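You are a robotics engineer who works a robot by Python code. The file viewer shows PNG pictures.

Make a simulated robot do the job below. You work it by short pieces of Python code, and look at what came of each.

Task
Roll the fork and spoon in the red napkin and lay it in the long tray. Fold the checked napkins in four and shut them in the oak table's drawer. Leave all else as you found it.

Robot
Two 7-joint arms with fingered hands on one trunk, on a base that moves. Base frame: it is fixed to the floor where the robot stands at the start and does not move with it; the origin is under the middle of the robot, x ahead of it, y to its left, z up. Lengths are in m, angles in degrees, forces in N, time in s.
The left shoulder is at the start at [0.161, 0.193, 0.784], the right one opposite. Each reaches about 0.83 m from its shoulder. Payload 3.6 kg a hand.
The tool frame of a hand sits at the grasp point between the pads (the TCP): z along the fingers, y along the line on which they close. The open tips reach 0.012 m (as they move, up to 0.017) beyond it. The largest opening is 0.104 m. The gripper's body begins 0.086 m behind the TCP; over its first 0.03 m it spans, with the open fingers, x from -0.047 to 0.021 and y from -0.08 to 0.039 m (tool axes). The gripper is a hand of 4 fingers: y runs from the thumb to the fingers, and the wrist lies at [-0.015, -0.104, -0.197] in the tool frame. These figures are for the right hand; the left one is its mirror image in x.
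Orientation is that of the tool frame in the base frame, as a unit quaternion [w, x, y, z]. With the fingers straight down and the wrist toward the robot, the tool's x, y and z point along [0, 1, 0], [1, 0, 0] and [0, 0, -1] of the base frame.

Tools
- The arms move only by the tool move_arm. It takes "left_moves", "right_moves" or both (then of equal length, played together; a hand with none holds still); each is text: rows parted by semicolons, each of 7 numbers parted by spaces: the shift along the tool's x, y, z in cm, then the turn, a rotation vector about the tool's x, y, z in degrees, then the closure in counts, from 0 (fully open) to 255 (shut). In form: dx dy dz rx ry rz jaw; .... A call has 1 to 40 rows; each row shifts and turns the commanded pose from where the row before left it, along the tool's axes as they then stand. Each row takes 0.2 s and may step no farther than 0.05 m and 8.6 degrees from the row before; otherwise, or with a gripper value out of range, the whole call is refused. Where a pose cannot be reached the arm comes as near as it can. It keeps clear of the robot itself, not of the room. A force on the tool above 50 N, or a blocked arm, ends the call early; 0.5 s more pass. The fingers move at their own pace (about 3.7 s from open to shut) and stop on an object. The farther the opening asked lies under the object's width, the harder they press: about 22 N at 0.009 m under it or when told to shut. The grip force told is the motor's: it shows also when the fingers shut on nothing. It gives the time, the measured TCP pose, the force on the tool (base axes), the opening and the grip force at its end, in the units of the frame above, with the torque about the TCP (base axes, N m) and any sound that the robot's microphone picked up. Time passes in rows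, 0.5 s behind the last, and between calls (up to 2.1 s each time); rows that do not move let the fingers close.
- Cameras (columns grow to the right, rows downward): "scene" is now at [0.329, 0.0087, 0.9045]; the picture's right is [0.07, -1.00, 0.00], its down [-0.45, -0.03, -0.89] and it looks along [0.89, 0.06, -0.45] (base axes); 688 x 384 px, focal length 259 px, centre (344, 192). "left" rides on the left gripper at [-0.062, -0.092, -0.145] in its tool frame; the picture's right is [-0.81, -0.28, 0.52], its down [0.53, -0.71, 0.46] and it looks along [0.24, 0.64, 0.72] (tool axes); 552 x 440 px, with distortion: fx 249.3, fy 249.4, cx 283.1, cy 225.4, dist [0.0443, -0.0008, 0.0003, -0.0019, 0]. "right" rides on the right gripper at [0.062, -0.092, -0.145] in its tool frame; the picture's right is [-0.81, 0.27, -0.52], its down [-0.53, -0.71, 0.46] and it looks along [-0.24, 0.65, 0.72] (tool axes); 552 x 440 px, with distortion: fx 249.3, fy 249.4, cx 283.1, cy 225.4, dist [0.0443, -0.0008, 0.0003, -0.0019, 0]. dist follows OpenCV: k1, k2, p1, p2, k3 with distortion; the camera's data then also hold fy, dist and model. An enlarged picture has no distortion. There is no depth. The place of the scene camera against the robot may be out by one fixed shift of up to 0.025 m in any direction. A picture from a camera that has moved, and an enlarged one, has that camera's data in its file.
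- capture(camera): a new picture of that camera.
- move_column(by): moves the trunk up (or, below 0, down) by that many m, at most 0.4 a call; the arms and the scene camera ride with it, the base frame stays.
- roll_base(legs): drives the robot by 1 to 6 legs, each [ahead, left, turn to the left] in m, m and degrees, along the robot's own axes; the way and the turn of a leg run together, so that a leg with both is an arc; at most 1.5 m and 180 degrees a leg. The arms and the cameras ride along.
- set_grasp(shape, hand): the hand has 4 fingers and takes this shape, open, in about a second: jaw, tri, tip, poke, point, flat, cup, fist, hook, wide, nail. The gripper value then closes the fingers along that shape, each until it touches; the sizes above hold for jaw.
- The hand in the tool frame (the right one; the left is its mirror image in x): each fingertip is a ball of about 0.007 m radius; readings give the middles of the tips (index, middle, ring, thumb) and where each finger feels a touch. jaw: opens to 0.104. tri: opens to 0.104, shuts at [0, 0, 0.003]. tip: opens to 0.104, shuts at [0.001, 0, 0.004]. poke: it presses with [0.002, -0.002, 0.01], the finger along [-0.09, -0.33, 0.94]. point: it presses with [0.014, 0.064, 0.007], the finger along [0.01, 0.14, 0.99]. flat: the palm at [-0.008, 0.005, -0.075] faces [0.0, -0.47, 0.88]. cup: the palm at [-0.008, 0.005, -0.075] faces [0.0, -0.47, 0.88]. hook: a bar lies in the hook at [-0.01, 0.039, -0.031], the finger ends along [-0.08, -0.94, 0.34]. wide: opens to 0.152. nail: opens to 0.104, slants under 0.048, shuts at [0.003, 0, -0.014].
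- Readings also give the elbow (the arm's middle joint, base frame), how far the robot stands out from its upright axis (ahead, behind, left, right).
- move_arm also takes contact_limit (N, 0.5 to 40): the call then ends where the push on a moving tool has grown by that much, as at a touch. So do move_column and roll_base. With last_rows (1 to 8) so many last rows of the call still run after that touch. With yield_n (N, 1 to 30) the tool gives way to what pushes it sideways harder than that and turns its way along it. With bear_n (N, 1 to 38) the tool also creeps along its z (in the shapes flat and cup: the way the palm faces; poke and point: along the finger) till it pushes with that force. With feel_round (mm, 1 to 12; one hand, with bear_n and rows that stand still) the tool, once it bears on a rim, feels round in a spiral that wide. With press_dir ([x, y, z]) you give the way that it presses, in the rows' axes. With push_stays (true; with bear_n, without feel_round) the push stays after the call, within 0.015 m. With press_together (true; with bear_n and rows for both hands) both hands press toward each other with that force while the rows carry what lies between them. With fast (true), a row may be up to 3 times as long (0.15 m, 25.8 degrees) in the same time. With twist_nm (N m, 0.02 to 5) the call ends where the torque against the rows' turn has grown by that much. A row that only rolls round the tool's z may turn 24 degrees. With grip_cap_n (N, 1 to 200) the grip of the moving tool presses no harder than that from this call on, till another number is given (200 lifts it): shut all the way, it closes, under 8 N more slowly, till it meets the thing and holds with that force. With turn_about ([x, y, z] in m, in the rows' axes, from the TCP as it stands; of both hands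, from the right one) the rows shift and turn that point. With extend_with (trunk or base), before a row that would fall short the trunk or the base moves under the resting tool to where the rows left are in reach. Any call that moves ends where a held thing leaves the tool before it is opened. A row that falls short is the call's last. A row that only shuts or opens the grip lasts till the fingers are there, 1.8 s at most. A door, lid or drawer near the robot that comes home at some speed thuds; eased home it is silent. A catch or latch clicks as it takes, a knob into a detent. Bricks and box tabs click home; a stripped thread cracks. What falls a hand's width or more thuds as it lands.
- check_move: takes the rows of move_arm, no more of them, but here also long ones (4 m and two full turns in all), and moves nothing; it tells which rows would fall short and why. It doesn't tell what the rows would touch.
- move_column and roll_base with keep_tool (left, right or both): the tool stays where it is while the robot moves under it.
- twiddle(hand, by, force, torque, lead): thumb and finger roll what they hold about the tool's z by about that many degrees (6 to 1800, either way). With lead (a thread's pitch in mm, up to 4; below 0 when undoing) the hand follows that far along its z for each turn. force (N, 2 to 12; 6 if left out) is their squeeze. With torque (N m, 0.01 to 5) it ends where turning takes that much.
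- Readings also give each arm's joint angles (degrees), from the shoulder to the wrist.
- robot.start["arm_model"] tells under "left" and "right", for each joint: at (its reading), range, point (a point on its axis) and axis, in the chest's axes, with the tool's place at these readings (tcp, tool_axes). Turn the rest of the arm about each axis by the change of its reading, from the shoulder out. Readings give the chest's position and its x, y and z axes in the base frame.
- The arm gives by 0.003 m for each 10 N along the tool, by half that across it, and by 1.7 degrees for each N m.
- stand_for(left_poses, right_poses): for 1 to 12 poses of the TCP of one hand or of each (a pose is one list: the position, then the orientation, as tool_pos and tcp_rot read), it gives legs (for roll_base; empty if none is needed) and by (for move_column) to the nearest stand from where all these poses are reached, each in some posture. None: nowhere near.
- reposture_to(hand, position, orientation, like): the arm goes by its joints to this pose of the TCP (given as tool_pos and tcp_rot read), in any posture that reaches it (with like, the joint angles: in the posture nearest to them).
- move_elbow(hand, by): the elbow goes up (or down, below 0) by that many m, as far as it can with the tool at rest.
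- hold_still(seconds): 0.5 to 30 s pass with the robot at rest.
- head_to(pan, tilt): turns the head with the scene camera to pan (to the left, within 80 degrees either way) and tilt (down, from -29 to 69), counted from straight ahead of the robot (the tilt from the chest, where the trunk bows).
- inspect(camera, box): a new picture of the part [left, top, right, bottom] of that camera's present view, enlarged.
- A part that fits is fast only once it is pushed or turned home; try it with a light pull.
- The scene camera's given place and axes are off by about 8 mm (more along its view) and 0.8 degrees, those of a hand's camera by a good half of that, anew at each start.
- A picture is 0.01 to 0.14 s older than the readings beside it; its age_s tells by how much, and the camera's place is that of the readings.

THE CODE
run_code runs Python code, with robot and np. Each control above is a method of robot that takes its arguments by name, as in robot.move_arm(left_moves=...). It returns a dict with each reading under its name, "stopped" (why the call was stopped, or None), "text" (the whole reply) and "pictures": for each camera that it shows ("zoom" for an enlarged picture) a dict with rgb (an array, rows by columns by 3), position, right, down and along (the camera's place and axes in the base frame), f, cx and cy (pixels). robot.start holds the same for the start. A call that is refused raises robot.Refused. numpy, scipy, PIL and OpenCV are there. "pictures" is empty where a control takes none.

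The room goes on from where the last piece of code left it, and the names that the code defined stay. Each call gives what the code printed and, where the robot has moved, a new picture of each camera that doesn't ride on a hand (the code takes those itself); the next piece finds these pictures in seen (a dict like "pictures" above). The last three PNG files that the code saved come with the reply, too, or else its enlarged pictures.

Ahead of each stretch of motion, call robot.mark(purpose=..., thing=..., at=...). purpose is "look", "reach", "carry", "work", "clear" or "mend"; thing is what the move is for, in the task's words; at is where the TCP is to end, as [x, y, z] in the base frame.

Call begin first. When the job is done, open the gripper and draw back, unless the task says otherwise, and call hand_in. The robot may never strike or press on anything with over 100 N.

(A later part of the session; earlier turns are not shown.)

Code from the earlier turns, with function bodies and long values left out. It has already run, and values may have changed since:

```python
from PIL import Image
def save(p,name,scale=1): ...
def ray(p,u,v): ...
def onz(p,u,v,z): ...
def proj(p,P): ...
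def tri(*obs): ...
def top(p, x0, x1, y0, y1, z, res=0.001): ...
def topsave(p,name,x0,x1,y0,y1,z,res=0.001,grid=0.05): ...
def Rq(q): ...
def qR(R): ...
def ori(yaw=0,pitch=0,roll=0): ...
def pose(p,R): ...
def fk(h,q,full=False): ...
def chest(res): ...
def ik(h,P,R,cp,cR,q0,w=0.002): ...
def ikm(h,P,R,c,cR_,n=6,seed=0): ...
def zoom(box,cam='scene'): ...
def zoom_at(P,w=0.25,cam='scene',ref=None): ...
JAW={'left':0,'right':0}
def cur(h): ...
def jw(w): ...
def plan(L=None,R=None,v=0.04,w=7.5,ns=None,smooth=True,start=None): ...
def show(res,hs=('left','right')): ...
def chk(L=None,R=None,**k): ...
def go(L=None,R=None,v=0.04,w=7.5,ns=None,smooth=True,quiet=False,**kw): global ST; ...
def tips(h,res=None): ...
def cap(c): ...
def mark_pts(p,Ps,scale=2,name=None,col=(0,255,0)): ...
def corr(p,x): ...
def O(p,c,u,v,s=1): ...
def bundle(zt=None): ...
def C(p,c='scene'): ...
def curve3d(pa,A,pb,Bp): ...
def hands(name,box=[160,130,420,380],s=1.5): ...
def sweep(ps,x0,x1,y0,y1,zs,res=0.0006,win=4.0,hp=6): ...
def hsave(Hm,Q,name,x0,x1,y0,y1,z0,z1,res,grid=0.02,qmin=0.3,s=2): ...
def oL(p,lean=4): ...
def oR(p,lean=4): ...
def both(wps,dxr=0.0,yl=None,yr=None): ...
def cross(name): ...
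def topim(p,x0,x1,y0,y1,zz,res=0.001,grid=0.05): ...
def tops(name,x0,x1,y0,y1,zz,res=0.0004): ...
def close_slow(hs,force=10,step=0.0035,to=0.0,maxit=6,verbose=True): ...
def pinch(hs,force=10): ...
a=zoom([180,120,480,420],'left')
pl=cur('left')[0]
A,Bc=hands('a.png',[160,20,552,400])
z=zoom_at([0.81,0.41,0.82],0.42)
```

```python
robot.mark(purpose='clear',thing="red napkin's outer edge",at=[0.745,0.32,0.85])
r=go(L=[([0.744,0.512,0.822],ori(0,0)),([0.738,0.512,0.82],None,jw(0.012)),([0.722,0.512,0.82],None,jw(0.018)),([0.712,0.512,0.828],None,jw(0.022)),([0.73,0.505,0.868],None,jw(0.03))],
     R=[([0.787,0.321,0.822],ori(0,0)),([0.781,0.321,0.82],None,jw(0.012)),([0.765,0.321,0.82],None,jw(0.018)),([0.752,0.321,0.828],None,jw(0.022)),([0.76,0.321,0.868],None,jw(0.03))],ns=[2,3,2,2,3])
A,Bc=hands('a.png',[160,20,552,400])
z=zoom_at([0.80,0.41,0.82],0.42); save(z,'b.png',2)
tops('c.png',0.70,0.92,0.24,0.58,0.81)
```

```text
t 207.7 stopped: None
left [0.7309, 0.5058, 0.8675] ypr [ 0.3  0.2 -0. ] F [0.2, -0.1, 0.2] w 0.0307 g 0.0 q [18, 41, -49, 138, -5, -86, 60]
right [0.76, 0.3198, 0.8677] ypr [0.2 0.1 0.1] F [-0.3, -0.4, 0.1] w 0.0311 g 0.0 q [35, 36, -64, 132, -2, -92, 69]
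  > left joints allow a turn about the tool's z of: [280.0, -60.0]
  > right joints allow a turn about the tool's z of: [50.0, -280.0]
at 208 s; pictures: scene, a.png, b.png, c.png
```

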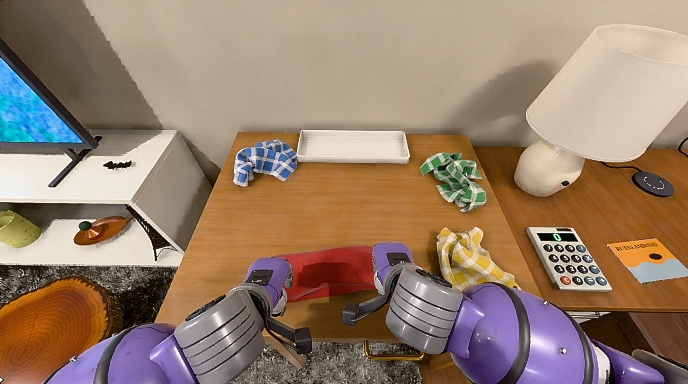

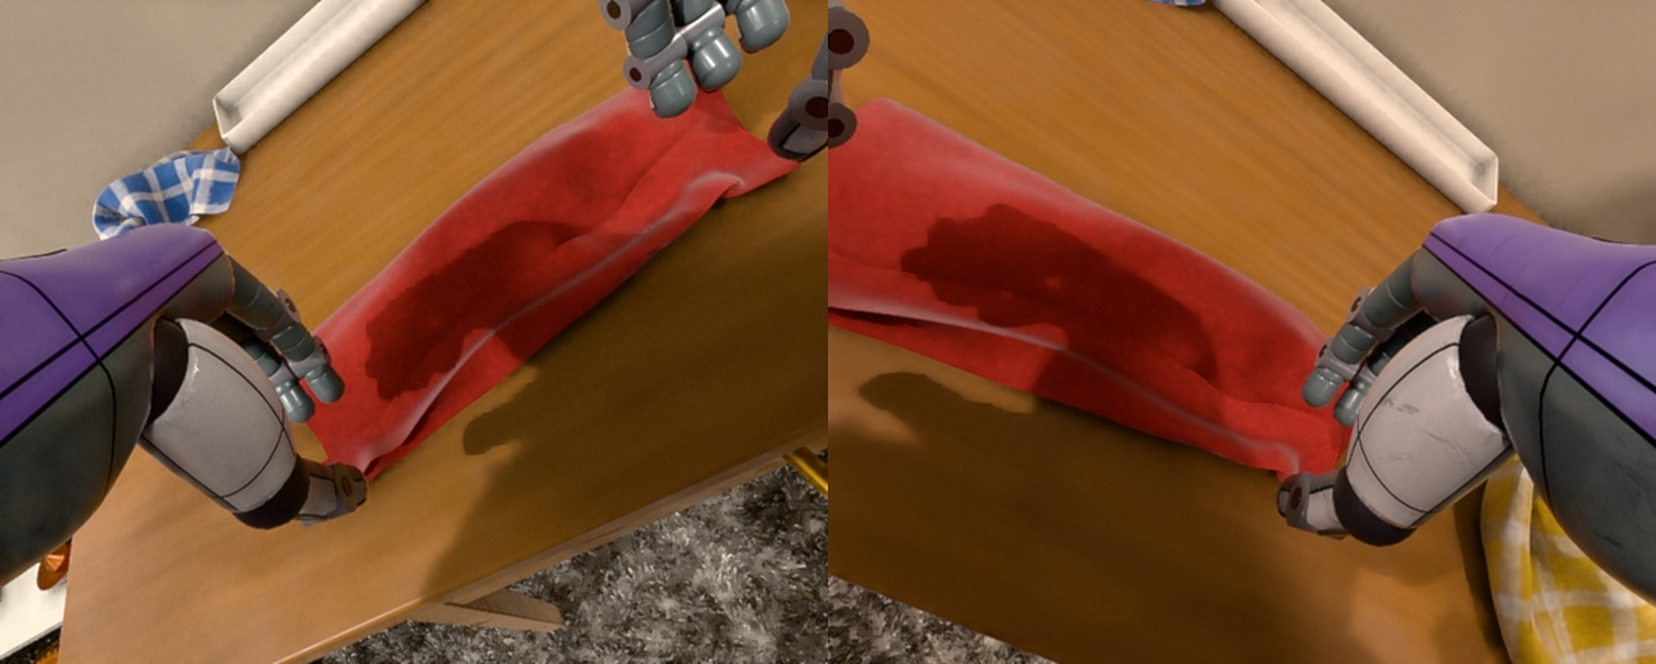

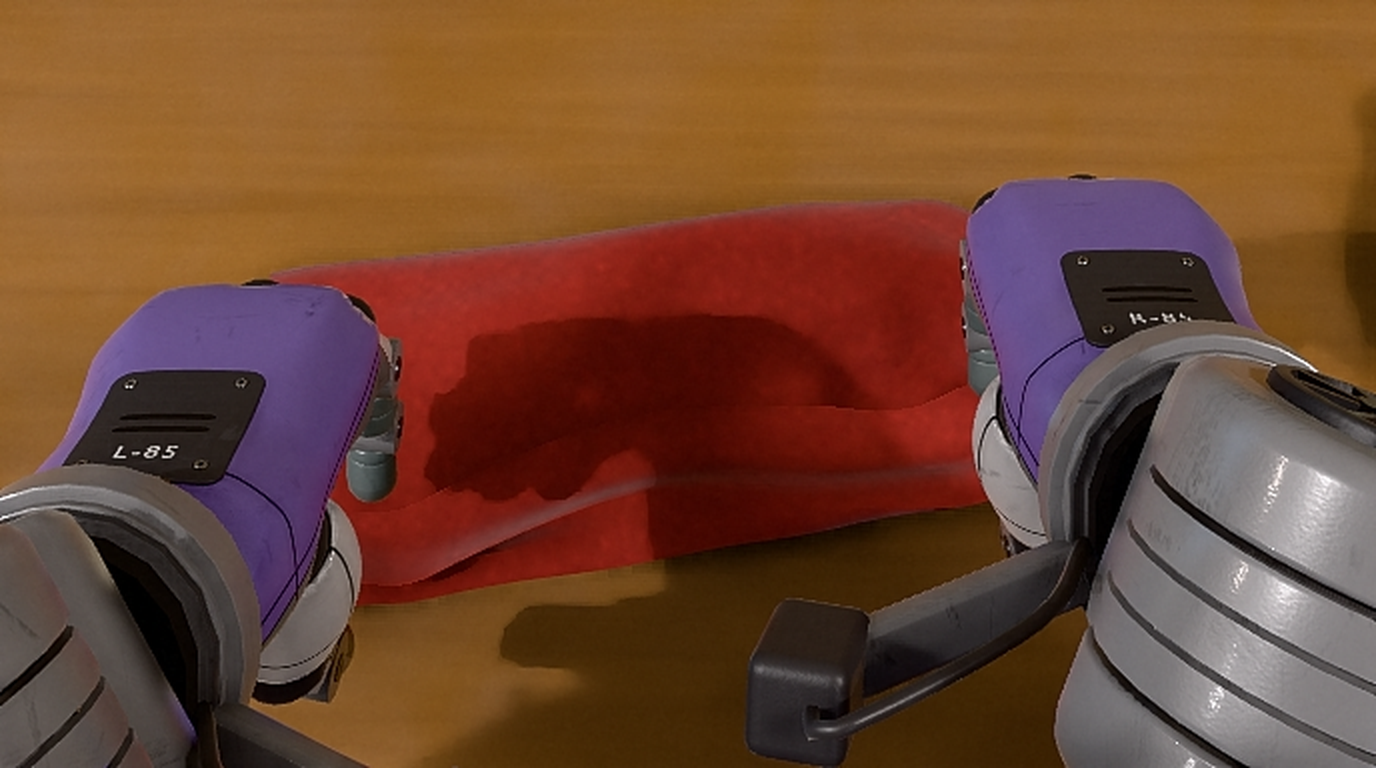

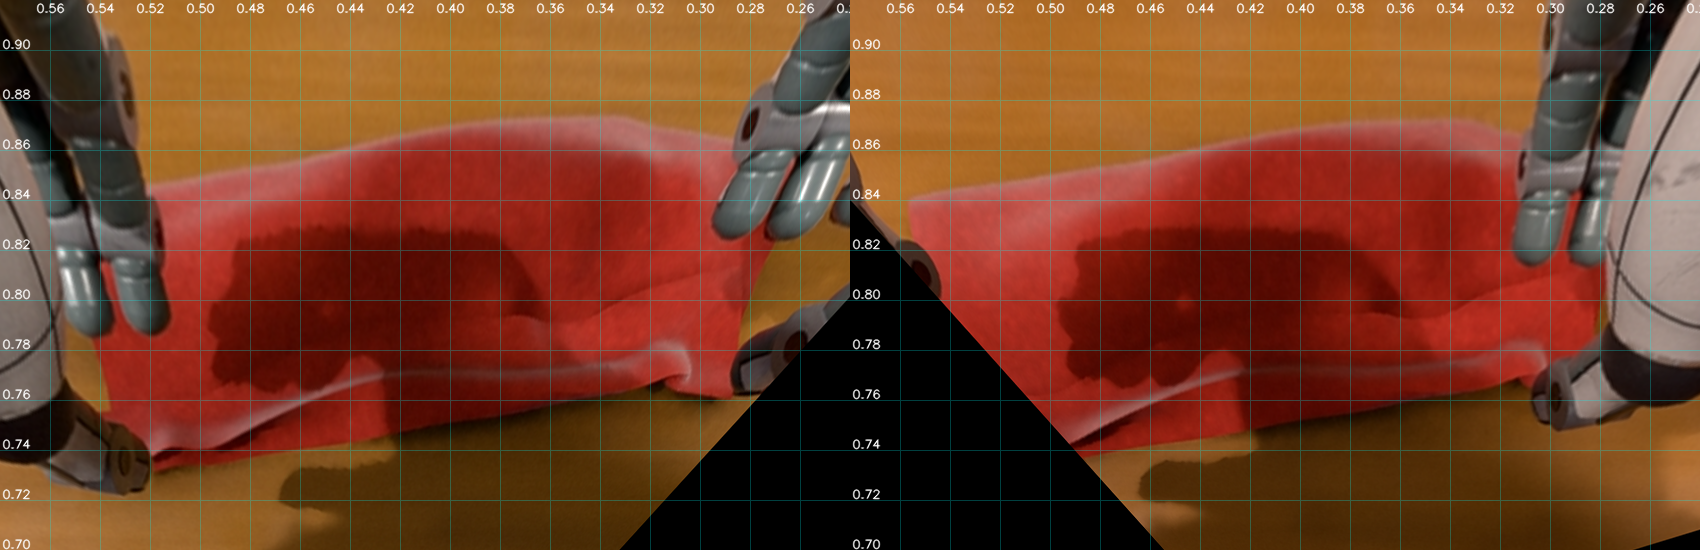

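```python
a=C(zoom([270,40,552,340],'left'),'left'); b=C(zoom([0,40,282,340],'right'),'right')
Hm,Q=sweep([a,b],0.72,0.90,0.28,0.54,np.arange(0.793,0.845,0.001),res=0.0005,win=7,hp=5)
hsave(Hm,Q,'a.png',0.72,0.90,0.28,0.54,0.8,0.84,0.0005)
print('x   ',[round(x,3) for x in np.arange(0.74,0.88,0.008)])
for y in (0.49,0.47,0.45,0.43,0.41,0.38,0.36,0.34,0.32):
    print(y,[round(float(Hm[int((0.90-x)/0.0005),int((0.54-y)/0.0005)]-0.8)*1000) for x in np.arange(0.74,0.88,0.008)])
Z=C(z)
for u,v in [(300,268),(500,247),(700,217),(900,200)]: print(onz(Z,u/2,v/2,0.812))
```

```text
x    [np.float64(0.74), np.float64(0.748), np.float64(0.756), np.float64(0.764), np.float64(0.772), np.float64(0.78), np.float64(0.788), np.float64(0.796), np.float64(0.804), np.float64(0.812), np.float64(0.82), np.float64(0.828), np.float64(0.836), np.float64(0.844), np.float64(0.852), np.float64(0.86), np.float64(0.868), np.float64(0.876)]
0.49 [9, -7, 1, -7, 0, 2, 6, 19, 16, 17, 19, 18, 15, 4, 6, 5, 1, -4]
0.47 [-1, -1, -1, -6, 0, 0, 3, 7, 15, 16, 17, 20, 17, 14, 9, 6, 3, -2]
0.45 [-5, -3, 7, 0, -3, 1, 2, 7, 7, 15, 14, 11, 9, 17, 13, 9, 5, 0]
0.43 [-5, -4, 3, 6, 3, 0, -1, 0, -7, 4, 12, 13, 21, 20, 16, 13, 8, 2]
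0.41 [3, 1, 1, -1, 4, 1, -1, 0, 2, 6, 12, 9, 9, 20, 18, 15, 13, 8]
0.38 [12, 4, 1, 0, 4, 1, -2, 2, 1, 11, 11, 11, 19, 22, 20, 17, 14, 10]
0.36 [2, 11, 1, 0, 4, 1, -1, 1, 1, 5, 2, 20, 26, 23, 21, 17, 15, 12]
0.34 [-2, 11, 6, 3, 4, 2, 22, -1, 0, 1, 13, 30, 25, 24, 20, 17, 14, 11]
0.32 [0, -6, 11, 7, 6, 4, 2, 4, 7, 4, -7, -7, -7, 19, 15, 17, 14, 11]
[0.8412 0.5443 0.812 ]
[0.8488 0.4791 0.812 ]
[0.8599 0.4128 0.812 ]
[0.8664 0.3452 0.812 ]
at 208 s; pictures: a.png
```

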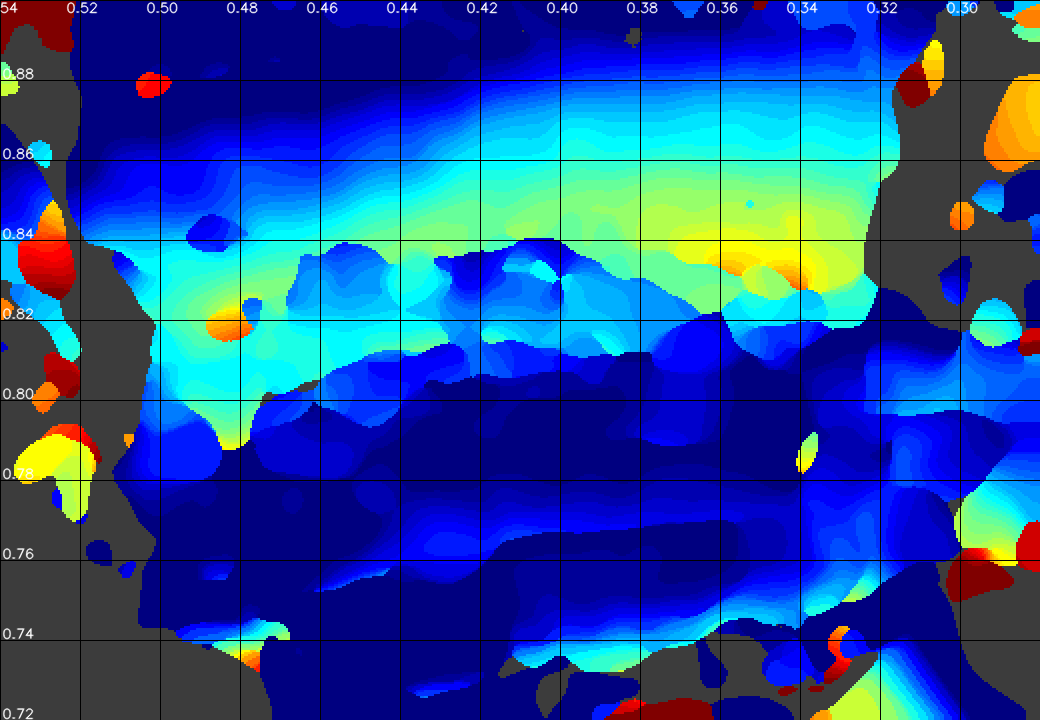

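```python
oLc=ori(8,-1,-7); oRc=ori(8,-1,7); ax=np.array([np.cos(np.radians(8)),np.sin(np.radians(8)),0])
thL=np.array([0.784,0.478,0]); thR=np.array([0.810,0.329,0])
def tcp_from_thumb(th,w,z_): return th+ax*(w/2+0.007)+[0,0,z_]
robot.mark(purpose='reach',thing='roll of red napkin with fork and spoon',at=tcp_from_thumb(thR,0.06,0.815).tolist())
Lw=[([0.79,0.49,0.866],ori(6,0,-6),jw(0.055)),(tcp_from_thumb(thL,0.066,0.85),oLc,jw(0.066)),(tcp_from_thumb(thL,0.066,0.8155),oLc,jw(0.066))]
Rw=[([0.815,0.328,0.868],ori(6,0,6),jw(0.05)),(tcp_from_thumb(thR,0.06,0.85),oRc,jw(0.06)),(tcp_from_thumb(thR,0.06,0.8155),oRc,jw(0.06))]
c=chk(Lw,Rw,ns=[5,3,4])
if 'every row' in c['text']:
    r=go(Lw,Rw,ns=[5,3,4])
    A,Bc=hands('a.png',[160,60,552,440])
    robot.mark(purpose='work',thing='roll of red napkin: grip it',at=tcp_from_thumb(thR,0.022,0.815).tolist())
    r=go(L=[(tcp_from_thumb(thL,0.026,0.8148),None,jw(0.026))],R=[(tcp_from_thumb(thR,0.022,0.8148),None,jw(0.022))],ns=[9],grip_cap_n=8)
    A,Bc=hands('b.png',[160,60,552,440]); cross('c.png')
```

```text
12 rows; every row is in reach
left fingertips at the last pose, as now bent (base frame): [[0.846, 0.48, 0.811], [0.843, 0.497, 0.809], [0.842, 0.514, 0.81], [0.801, 0.481, 0.812]]
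right fingertips at the last pose, as now bent (base frame): [[0.868, 0.343, 0.812], [0.87, 0.327, 0.81], [0.873, 0.31, 0.812], [0.824, 0.33, 0.813]]
t 210.5 stopped: None
left [0.823, 0.4836, 0.8149] ypr [ 7.8 -1.3 -6.9] F [0.0, -0.1, 0.4] w 0.0638 g 0.1 q [25, 31, -45, 115, 0, -74, 63]
right [0.847, 0.3337, 0.8156] ypr [ 7.8 -0.7  7.1] F [-0.3, -0.3, 0.2] w 0.0585 g 0.1 q [41, 34, -60, 109, 11, -65, 60]
  > left joints allow a turn about the tool's z of: [240.0, -80.0]
  > right joints allow a turn about the tool's z of: [80.0, -210.0]
t 213.2 stopped: stopped in row 9 (right hand): the force on the tool passed its limit at 62 N (the readings are from after the stop); the commanded pose is now the measured one
left [0.8051, 0.4808, 0.8144] ypr [ 7.8 -1.2 -7. ] F [0.1, 0.4, 0.2] w 0.0249 g 7.0 q [23, 31, -45, 118, -2, -75, 64]
right [0.8395, 0.3411, 0.8469] ypr [8.5 0.8 5.9] F [1.1, 0.1, -0.8] w 0.0188 g 7.1 q [43, 34, -60, 115, 10, -71, 60]
  > left joints allow a turn about the tool's z of: [250.0, -70.0]
  > right joints allow a turn about the tool's z of: [70.0, -230.0]
  > stops so far: 1, the hardest at 62 N
  > stopped in row 9 (right hand): the force on the tool passed its limit at 62 N (the readings are from after the stop); the commanded pose is now the measured one
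at 214 s; hardest force stop 62 N; pictures: scene, a.png, b.png, c.png
```

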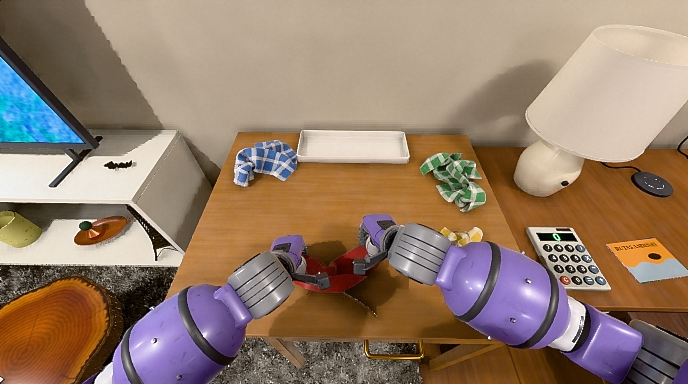

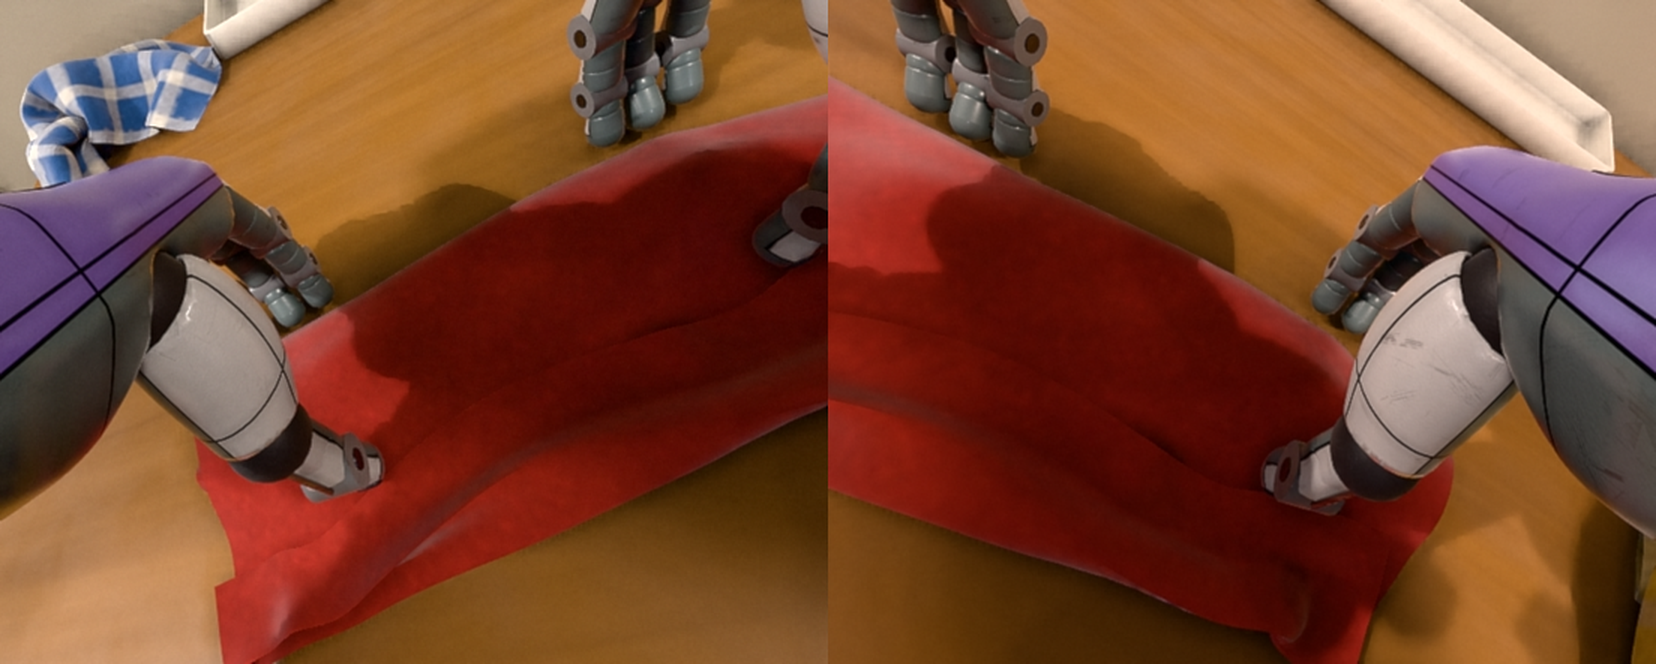

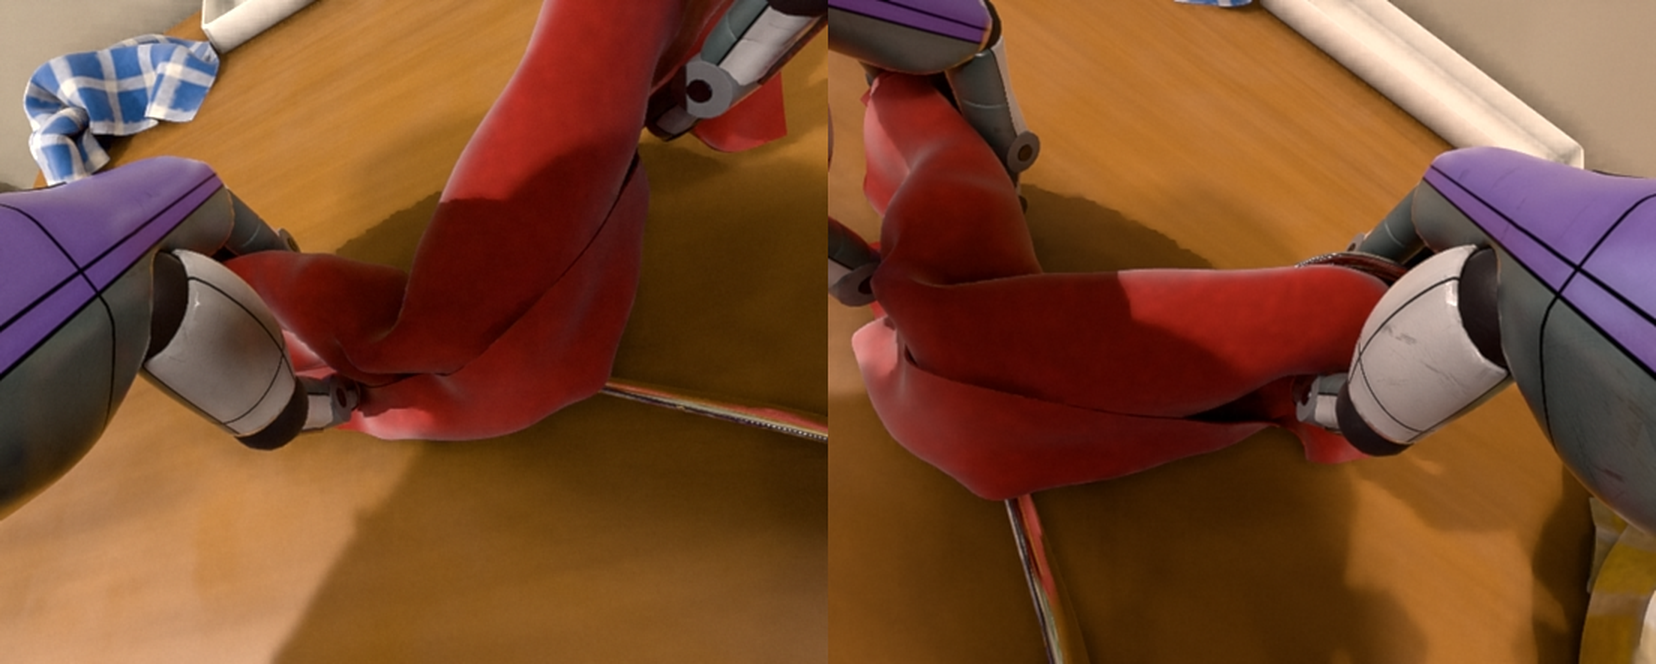

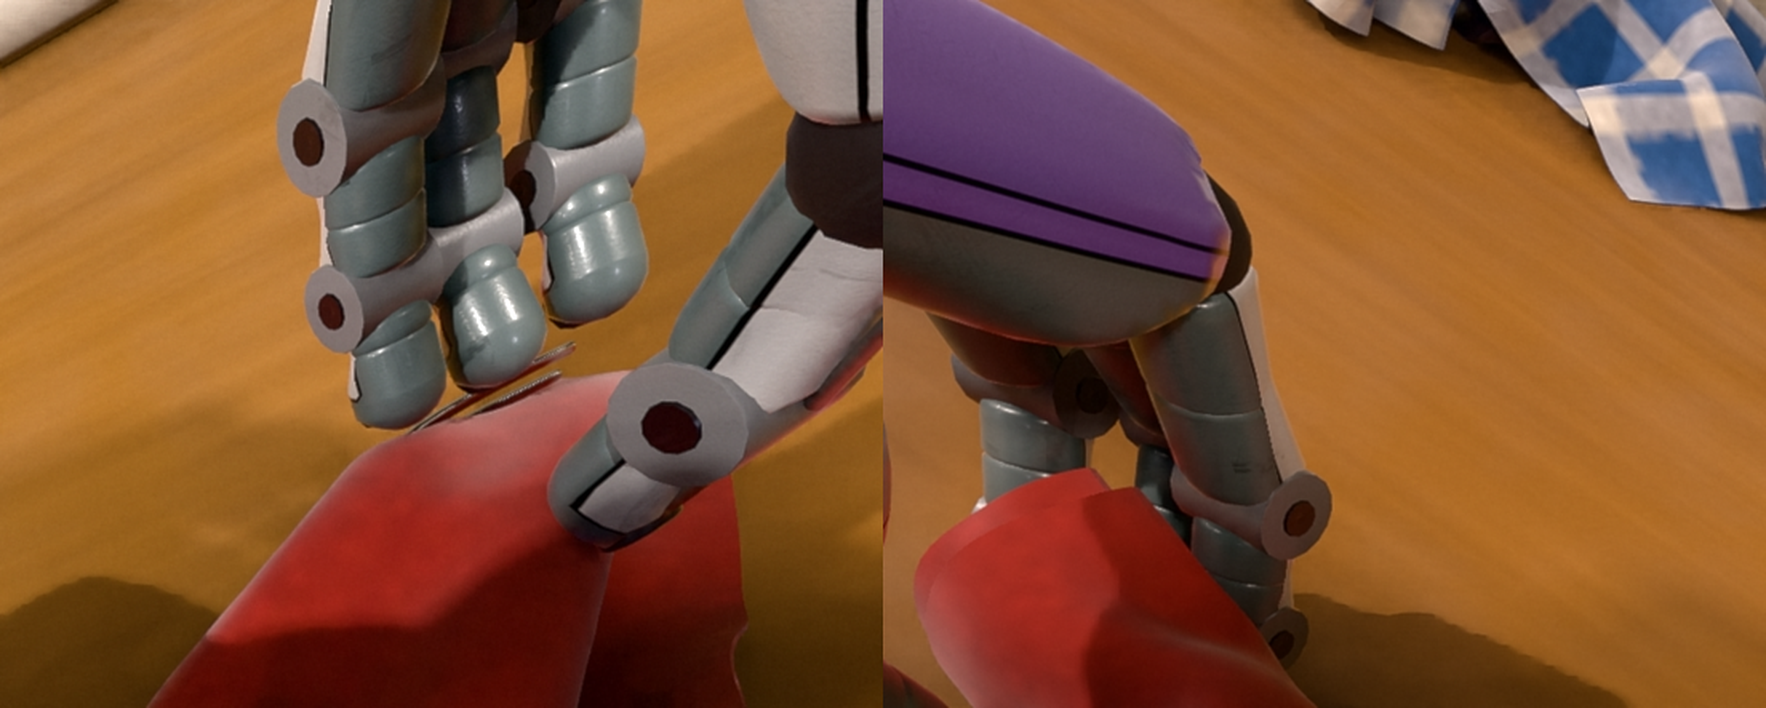

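```python
ST=robot.hold_still(seconds=0.5); show(ST); print(tips('left'),tips('right'))
A,Bc=hands('a.png',[160,20,552,440])
z=zoom_at([0.79,0.41,0.82],0.42); save(z,'b.png',2)
cross('c.png')
```

```text
t 214.9 stopped: None
left [0.8057, 0.4817, 0.8165] ypr [ 7.7 -1.  -7. ] F [0.3, 0.2, 0.5] w 0.0181 g 0.5 q [23, 31, -45, 118, -2, -75, 64]
right [0.8383, 0.3412, 0.8447] ypr [8.3 1.5 7.4] F [-0.2, -0.6, 0.0] w 0.0206 g 0.2 q [41, 35, -60, 115, 10, -69, 61]
  > left_mean force: [0.31, 0.15, 0.36]
  > right_mean force: [-0.21, -0.61, 0.03]
  > stops so far: 1, the hardest at 62 N
[[0.8221 0.477  0.8128]
 [0.8219 0.4945 0.8103]
 [0.8137 0.5104 0.8131]
 [0.7885 0.4798 0.8143]] [[0.8551 0.3504 0.8423]
 [0.8585 0.3331 0.8406]
 [0.8605 0.3155 0.84  ]
 [0.819  0.3393 0.8411]]
at 215 s; pictures: scene, a.png, b.png, c.png
```

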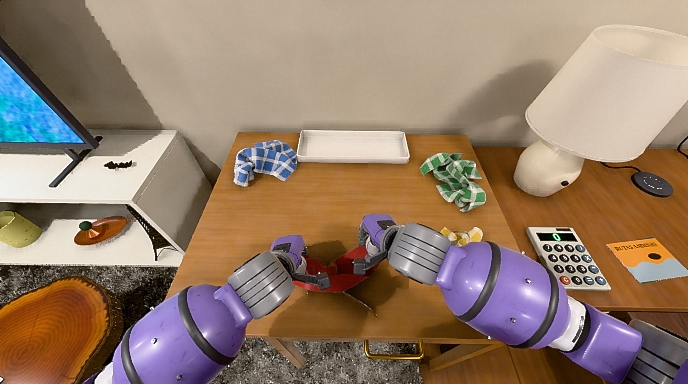

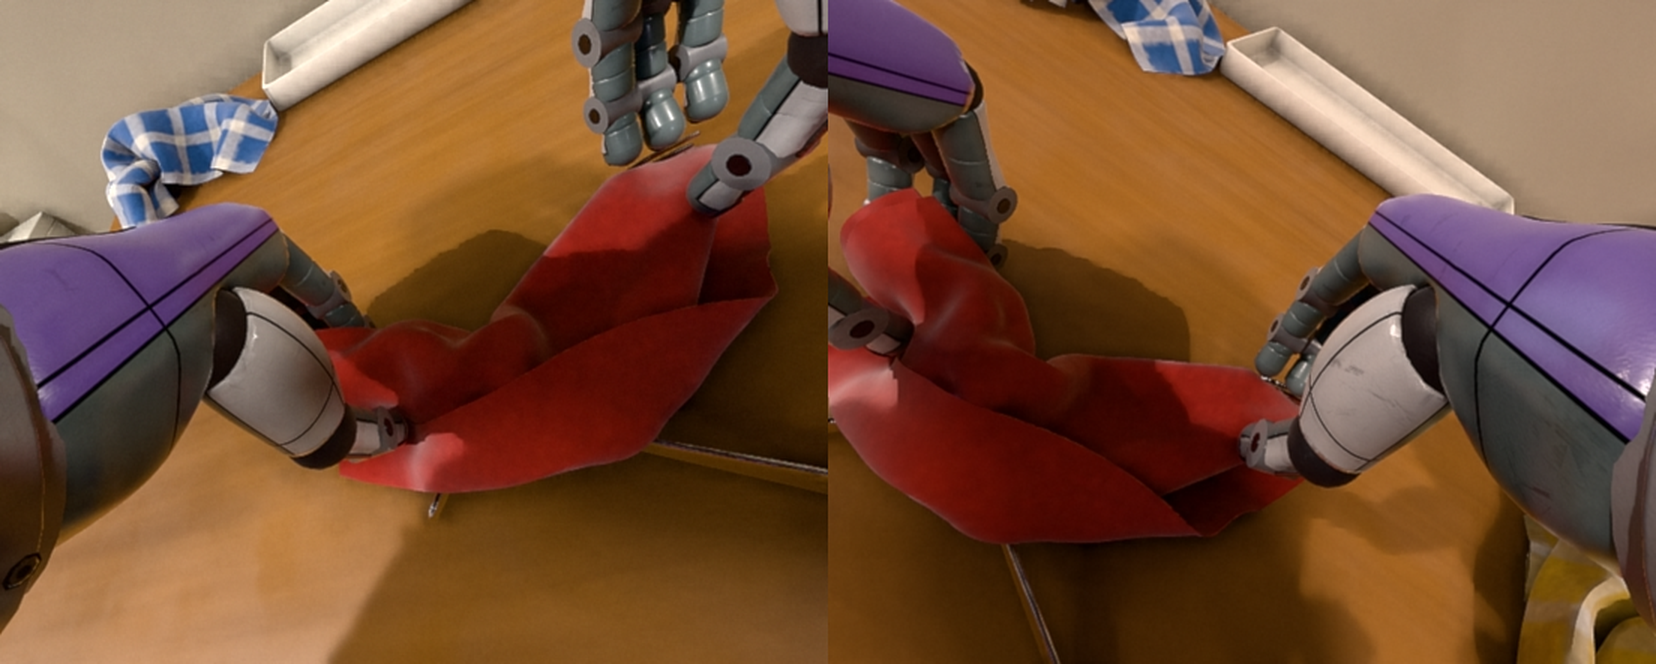

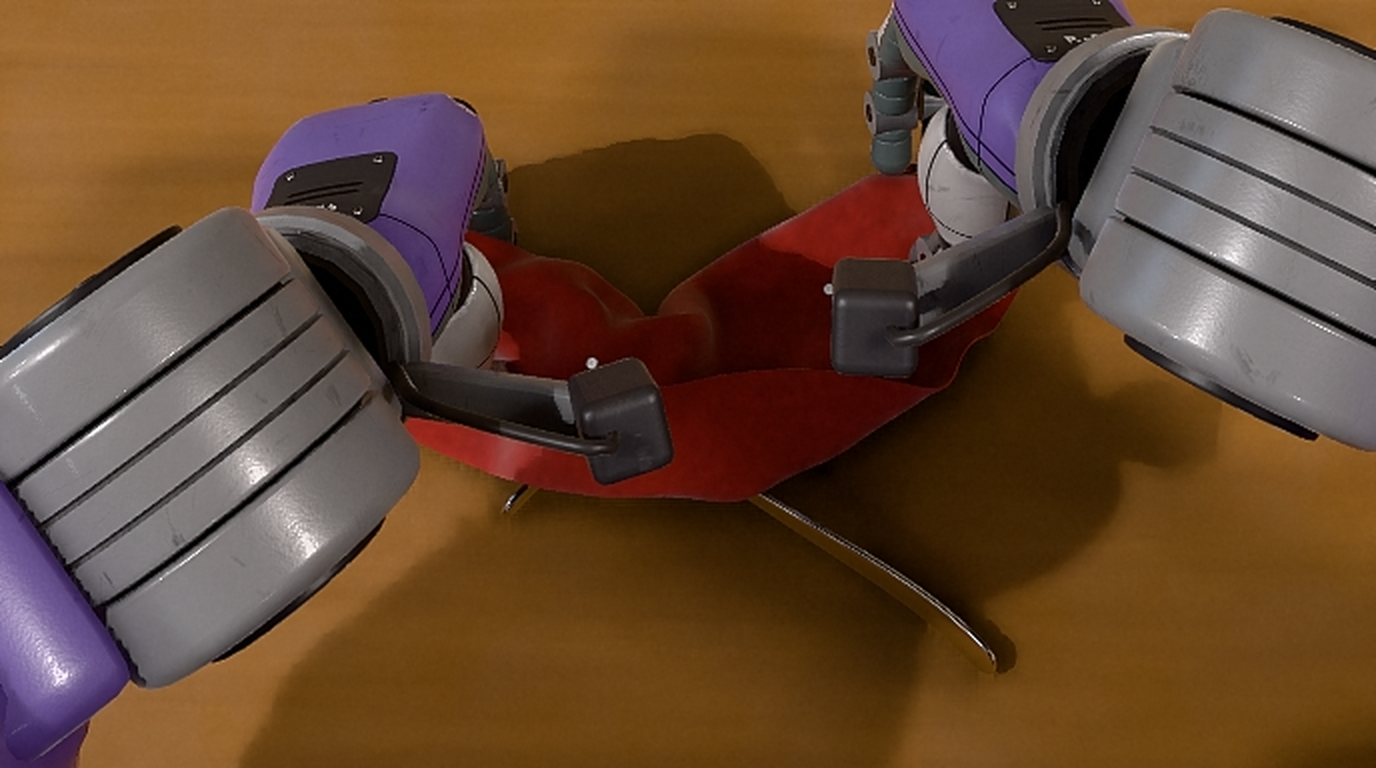

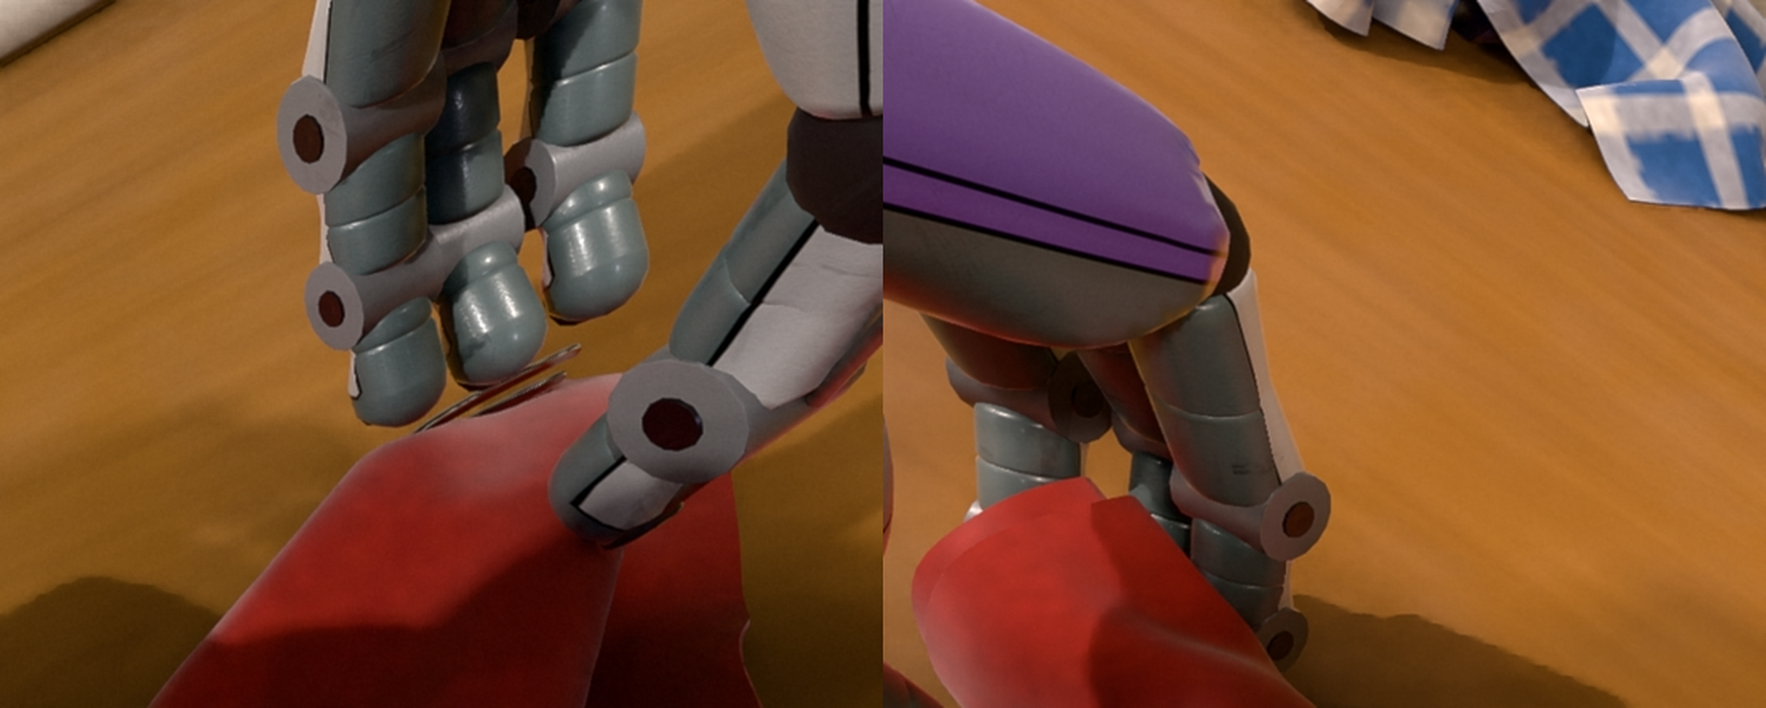

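```python
p=cap('scene'); save(p,'s.png',2)
```

```text
at 215 s; pictures: s.png
```

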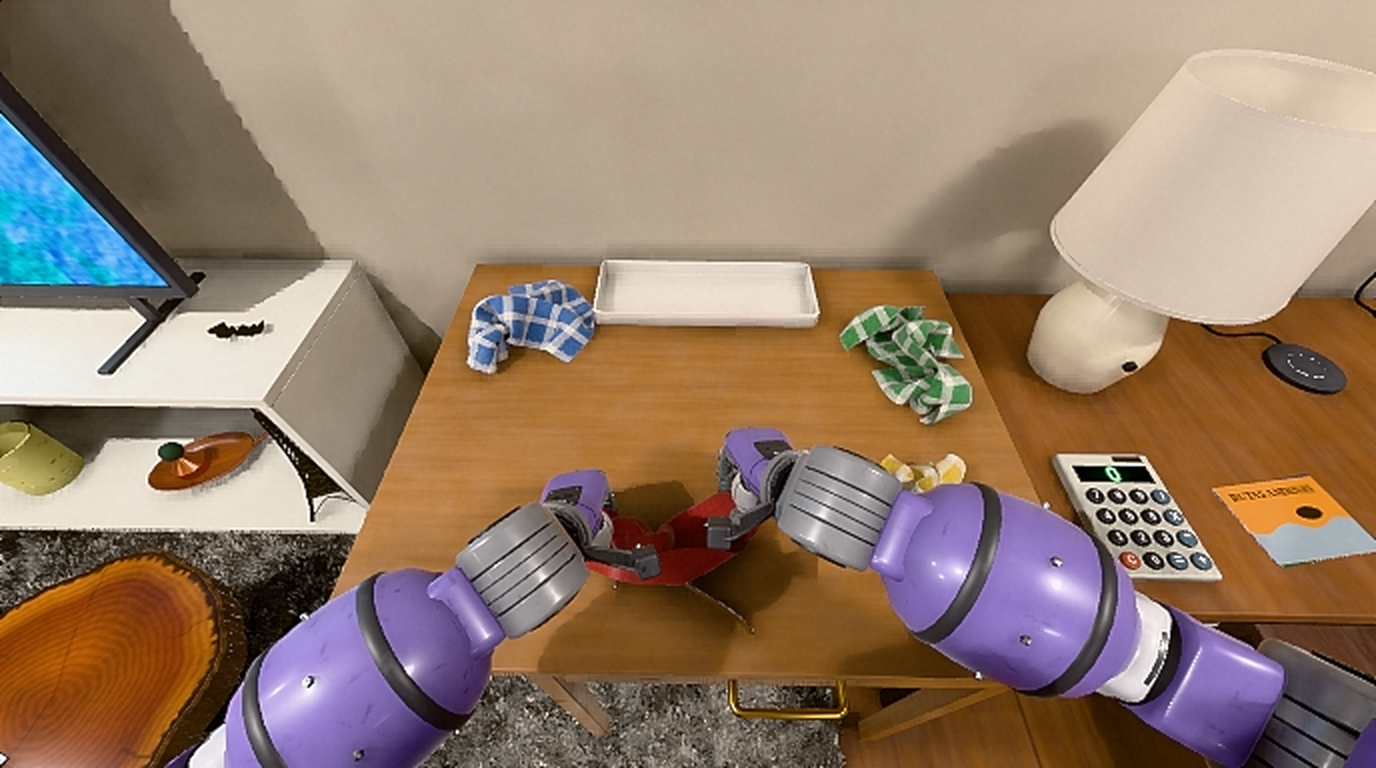

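```python
show(ST)
a=cap('left'); b=cap('right')
Image.fromarray(np.hstack([a['rgb'],b['rgb']]).astype('uint8')).resize((1656,660),Image.LANCZOS).save('h.png')
p=zoom_at([0.79,0.40,0.81],0.36); save(p,'z.png',2)
tops('t.png',0.68,0.92,0.27,0.57,0.805)
print(ST['text'])
```

```text
t 214.9 stopped: None
left [0.8057, 0.4817, 0.8165] ypr [ 7.7 -1.  -7. ] F [0.3, 0.2, 0.5] w 0.0181 g 0.5 q [23, 31, -45, 118, -2, -75, 64]
right [0.8383, 0.3412, 0.8447] ypr [8.3 1.5 7.4] F [-0.2, -0.6, 0.0] w 0.0206 g 0.2 q [41, 35, -60, 115, 10, -69, 61]
  > left_mean force: [0.31, 0.15, 0.36]
  > right_mean force: [-0.21, -0.61, 0.03]
  > stops so far: 1, the hardest at 62 N
clock: 214.9
left_tool_pos: [0.8057, 0.4817, 0.8165]
left_tcp_rot: [0.04, 0.656, 0.752, -0.047]
left_force: [0.3, 0.2, 0.5]
left_mean force: [0.31, 0.15, 0.36]
left_moment: [0.0, 0.07, -0.02]
left_gripper_width: 0.0181
left_finger_force: 0.5
left_shape: jaw
left_fingertips: [[-0.0064, 0.0157, 0.0042], [0.0111, 0.0179, 0.0046], [0.0275, 0.0118, -0.0002], [0.0007, -0.0173, 0.0024]]
left_joint angles: [22.7, 31.4, -45.1, 118.2, -1.7, -74.8, 63.8]
left_elbow: [0.511, 0.725, 0.997]
right_tool_pos: [0.8383, 0.3412, 0.8447]
right_tcp_rot: [-0.04, 0.652, 0.755, 0.052]
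right_force: [-0.2, -0.6, 0.0]
right_mean force: [-0.21, -0.61, 0.03]
right_moment: [0.09, -0.01, 0.02]
right_gripper_width: 0.0206
right_finger_force: 0.2
right_shape: jaw
right_fingertips: [[0.0063, 0.0179, 0.0037], [-0.0114, 0.0187, 0.0032], [-0.0291, 0.0181, 0.0015], [0.0005, -0.0195, 0.0032]]
right_joint angles: [41.3, 35.1, -60.1, 115.2, 9.7, -68.6, 61.4]
right_elbow: [0.589, 0.037, 1.031]
trunk travel left (down, up): [-0.493, 0.043]
robot x, y, heading: [0.4239, 0.3864, 0.2]
stands out: [0.47, 0.26, 0.41, 0.42]
chest position: [0.4428, 0.3874, 1.2756]
chest axes: [[0.9585, 0.0022, -0.2851], [-0.0023, 1.0, 0.0], [0.2851, 0.0007, 0.9585]]
head pan, tilt: [0.0, 50.0]
stops so far: 1, the hardest at 62 N
at 215 s; pictures: h.png, z.png, t.png
```

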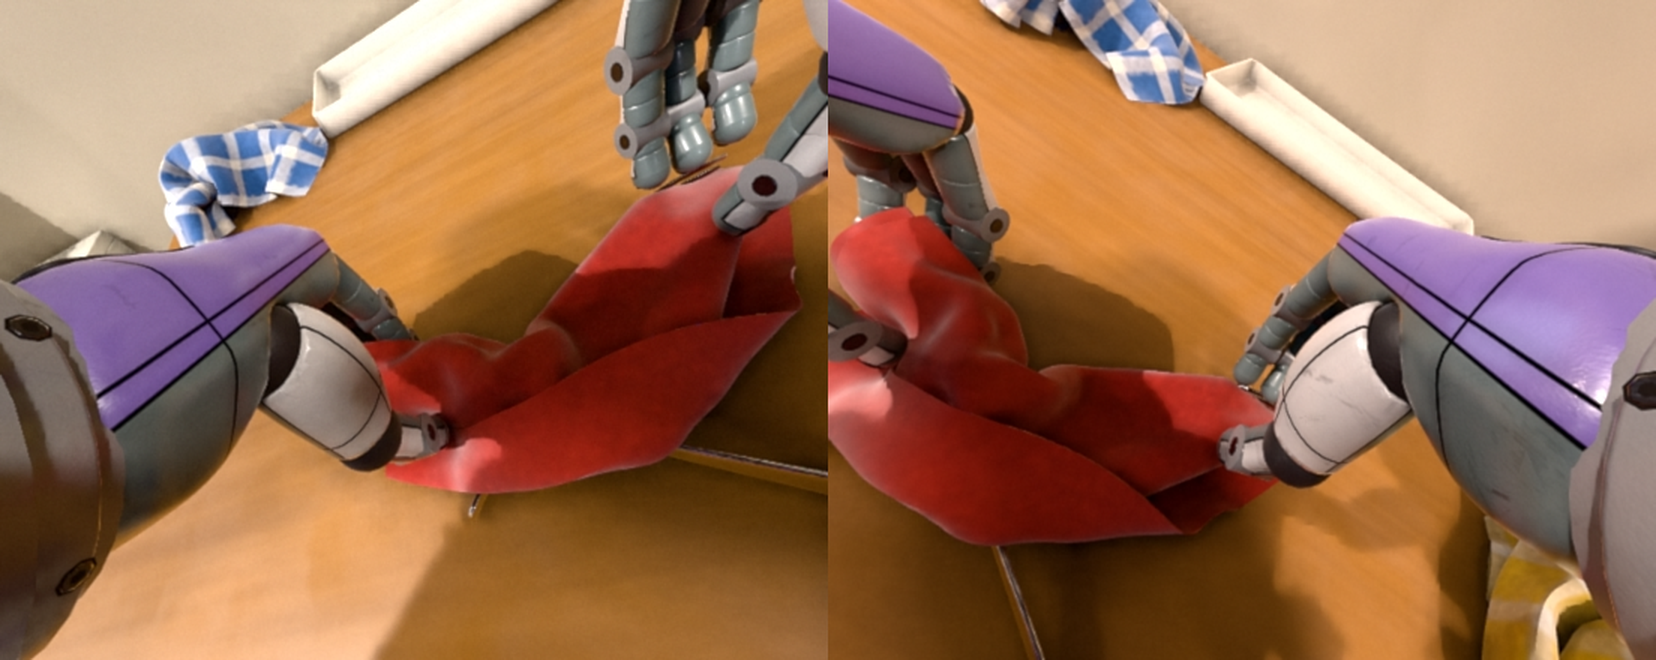

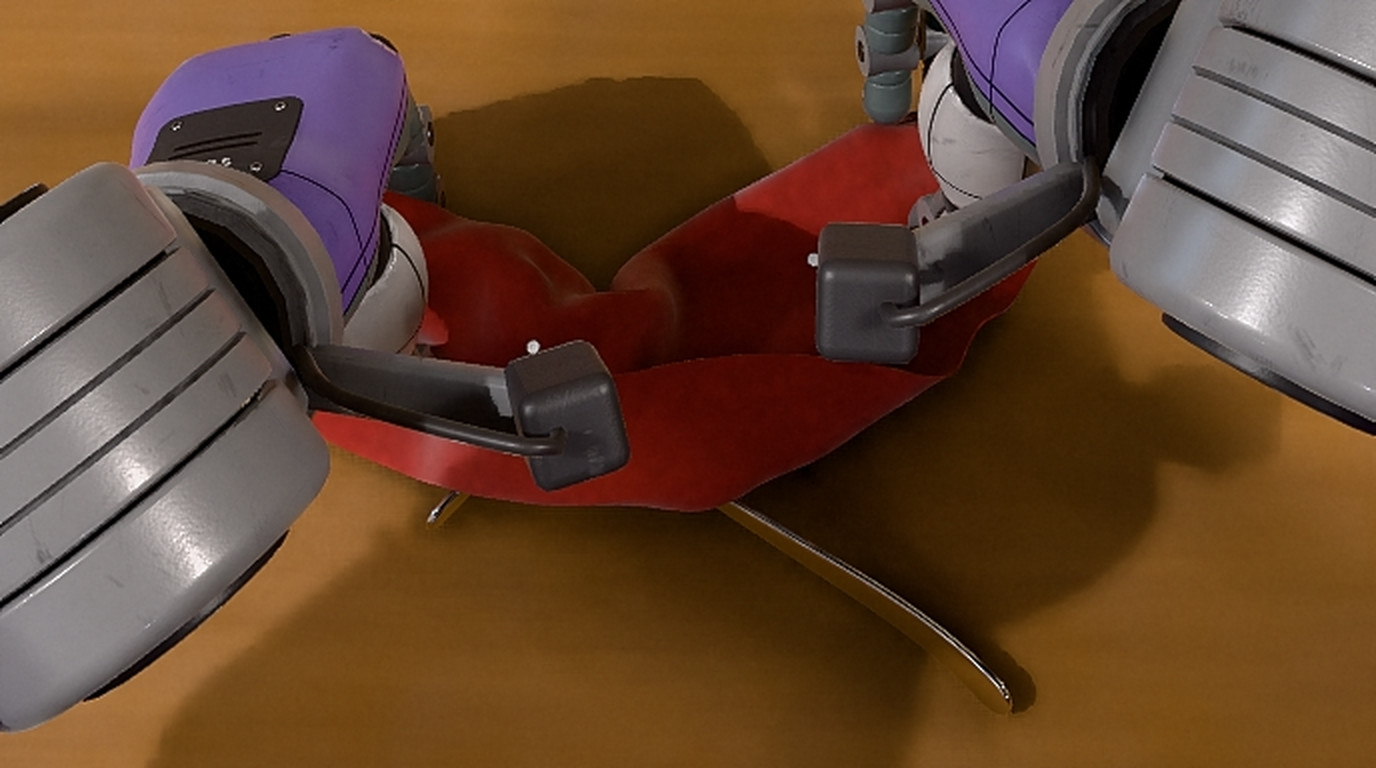

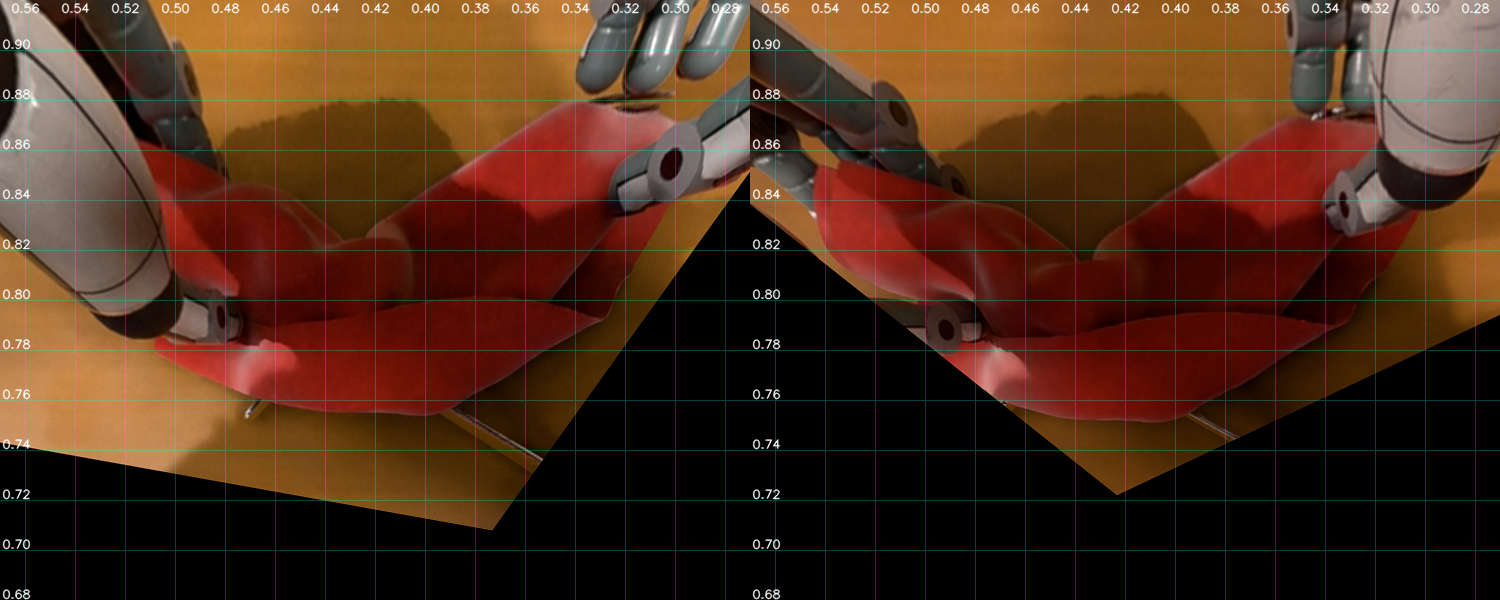

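```python
JAW['left']=jw(0.020); JAW['right']=jw(0.022)
robot.mark(purpose='mend',thing='red napkin roll',at=[0.81,0.53,0.91])
pl,rl=cur('left'); pr,rr=cur('right')
L=[(pl+[0,0,0.004],None,jw(0.036)),(pl+[0,0.005,0.04],None,jw(0.044)),([0.81,0.53,0.90],ori(4,0,-7),jw(0.046))]
R=[(pr+[0,0,0.006],None,jw(0.032)),(pr+[0,-0.005,0.03],None,jw(0.044)),([0.82,0.27,0.90],ori(-4,0,7),jw(0.046))]
r=go(L=L,R=R,ns=[3,3,3],grip_cap_n=200)
p=zoom_at([0.79,0.40,0.81],0.36); save(p,'z.png',2)
a=cap('left'); b=cap('right')
Image.fromarray(np.hstack([a['rgb'],b['rgb']]).astype('uint8')).resize((1656,660),Image.LANCZOS).save('h.png')
tops('t.png',0.68,0.92,0.27,0.57,0.805)
```

```text
t 217.9 stopped: None
left [0.8095, 0.5296, 0.9] ypr [ 4.3  0.1 -7.2] F [0.0, 0.0, 0.4] w 0.0452 g 0.0 q [25, 42, -36, 132, 13, -80, 59]
right [0.8198, 0.2704, 0.8995] ypr [-4.   0.2  7.2] F [-0.3, -0.6, 0.5] w 0.0442 g 0.1 q [39, 45, -52, 130, 14, -81, 70]
  > left joints allow a turn about the tool's z of: [250.0, -60.0]
  > right joints allow a turn about the tool's z of: [40.0, -250.0]
  > stops so far: 1, the hardest at 62 N
at 218 s; pictures: scene, z.png, h.png, t.png
```

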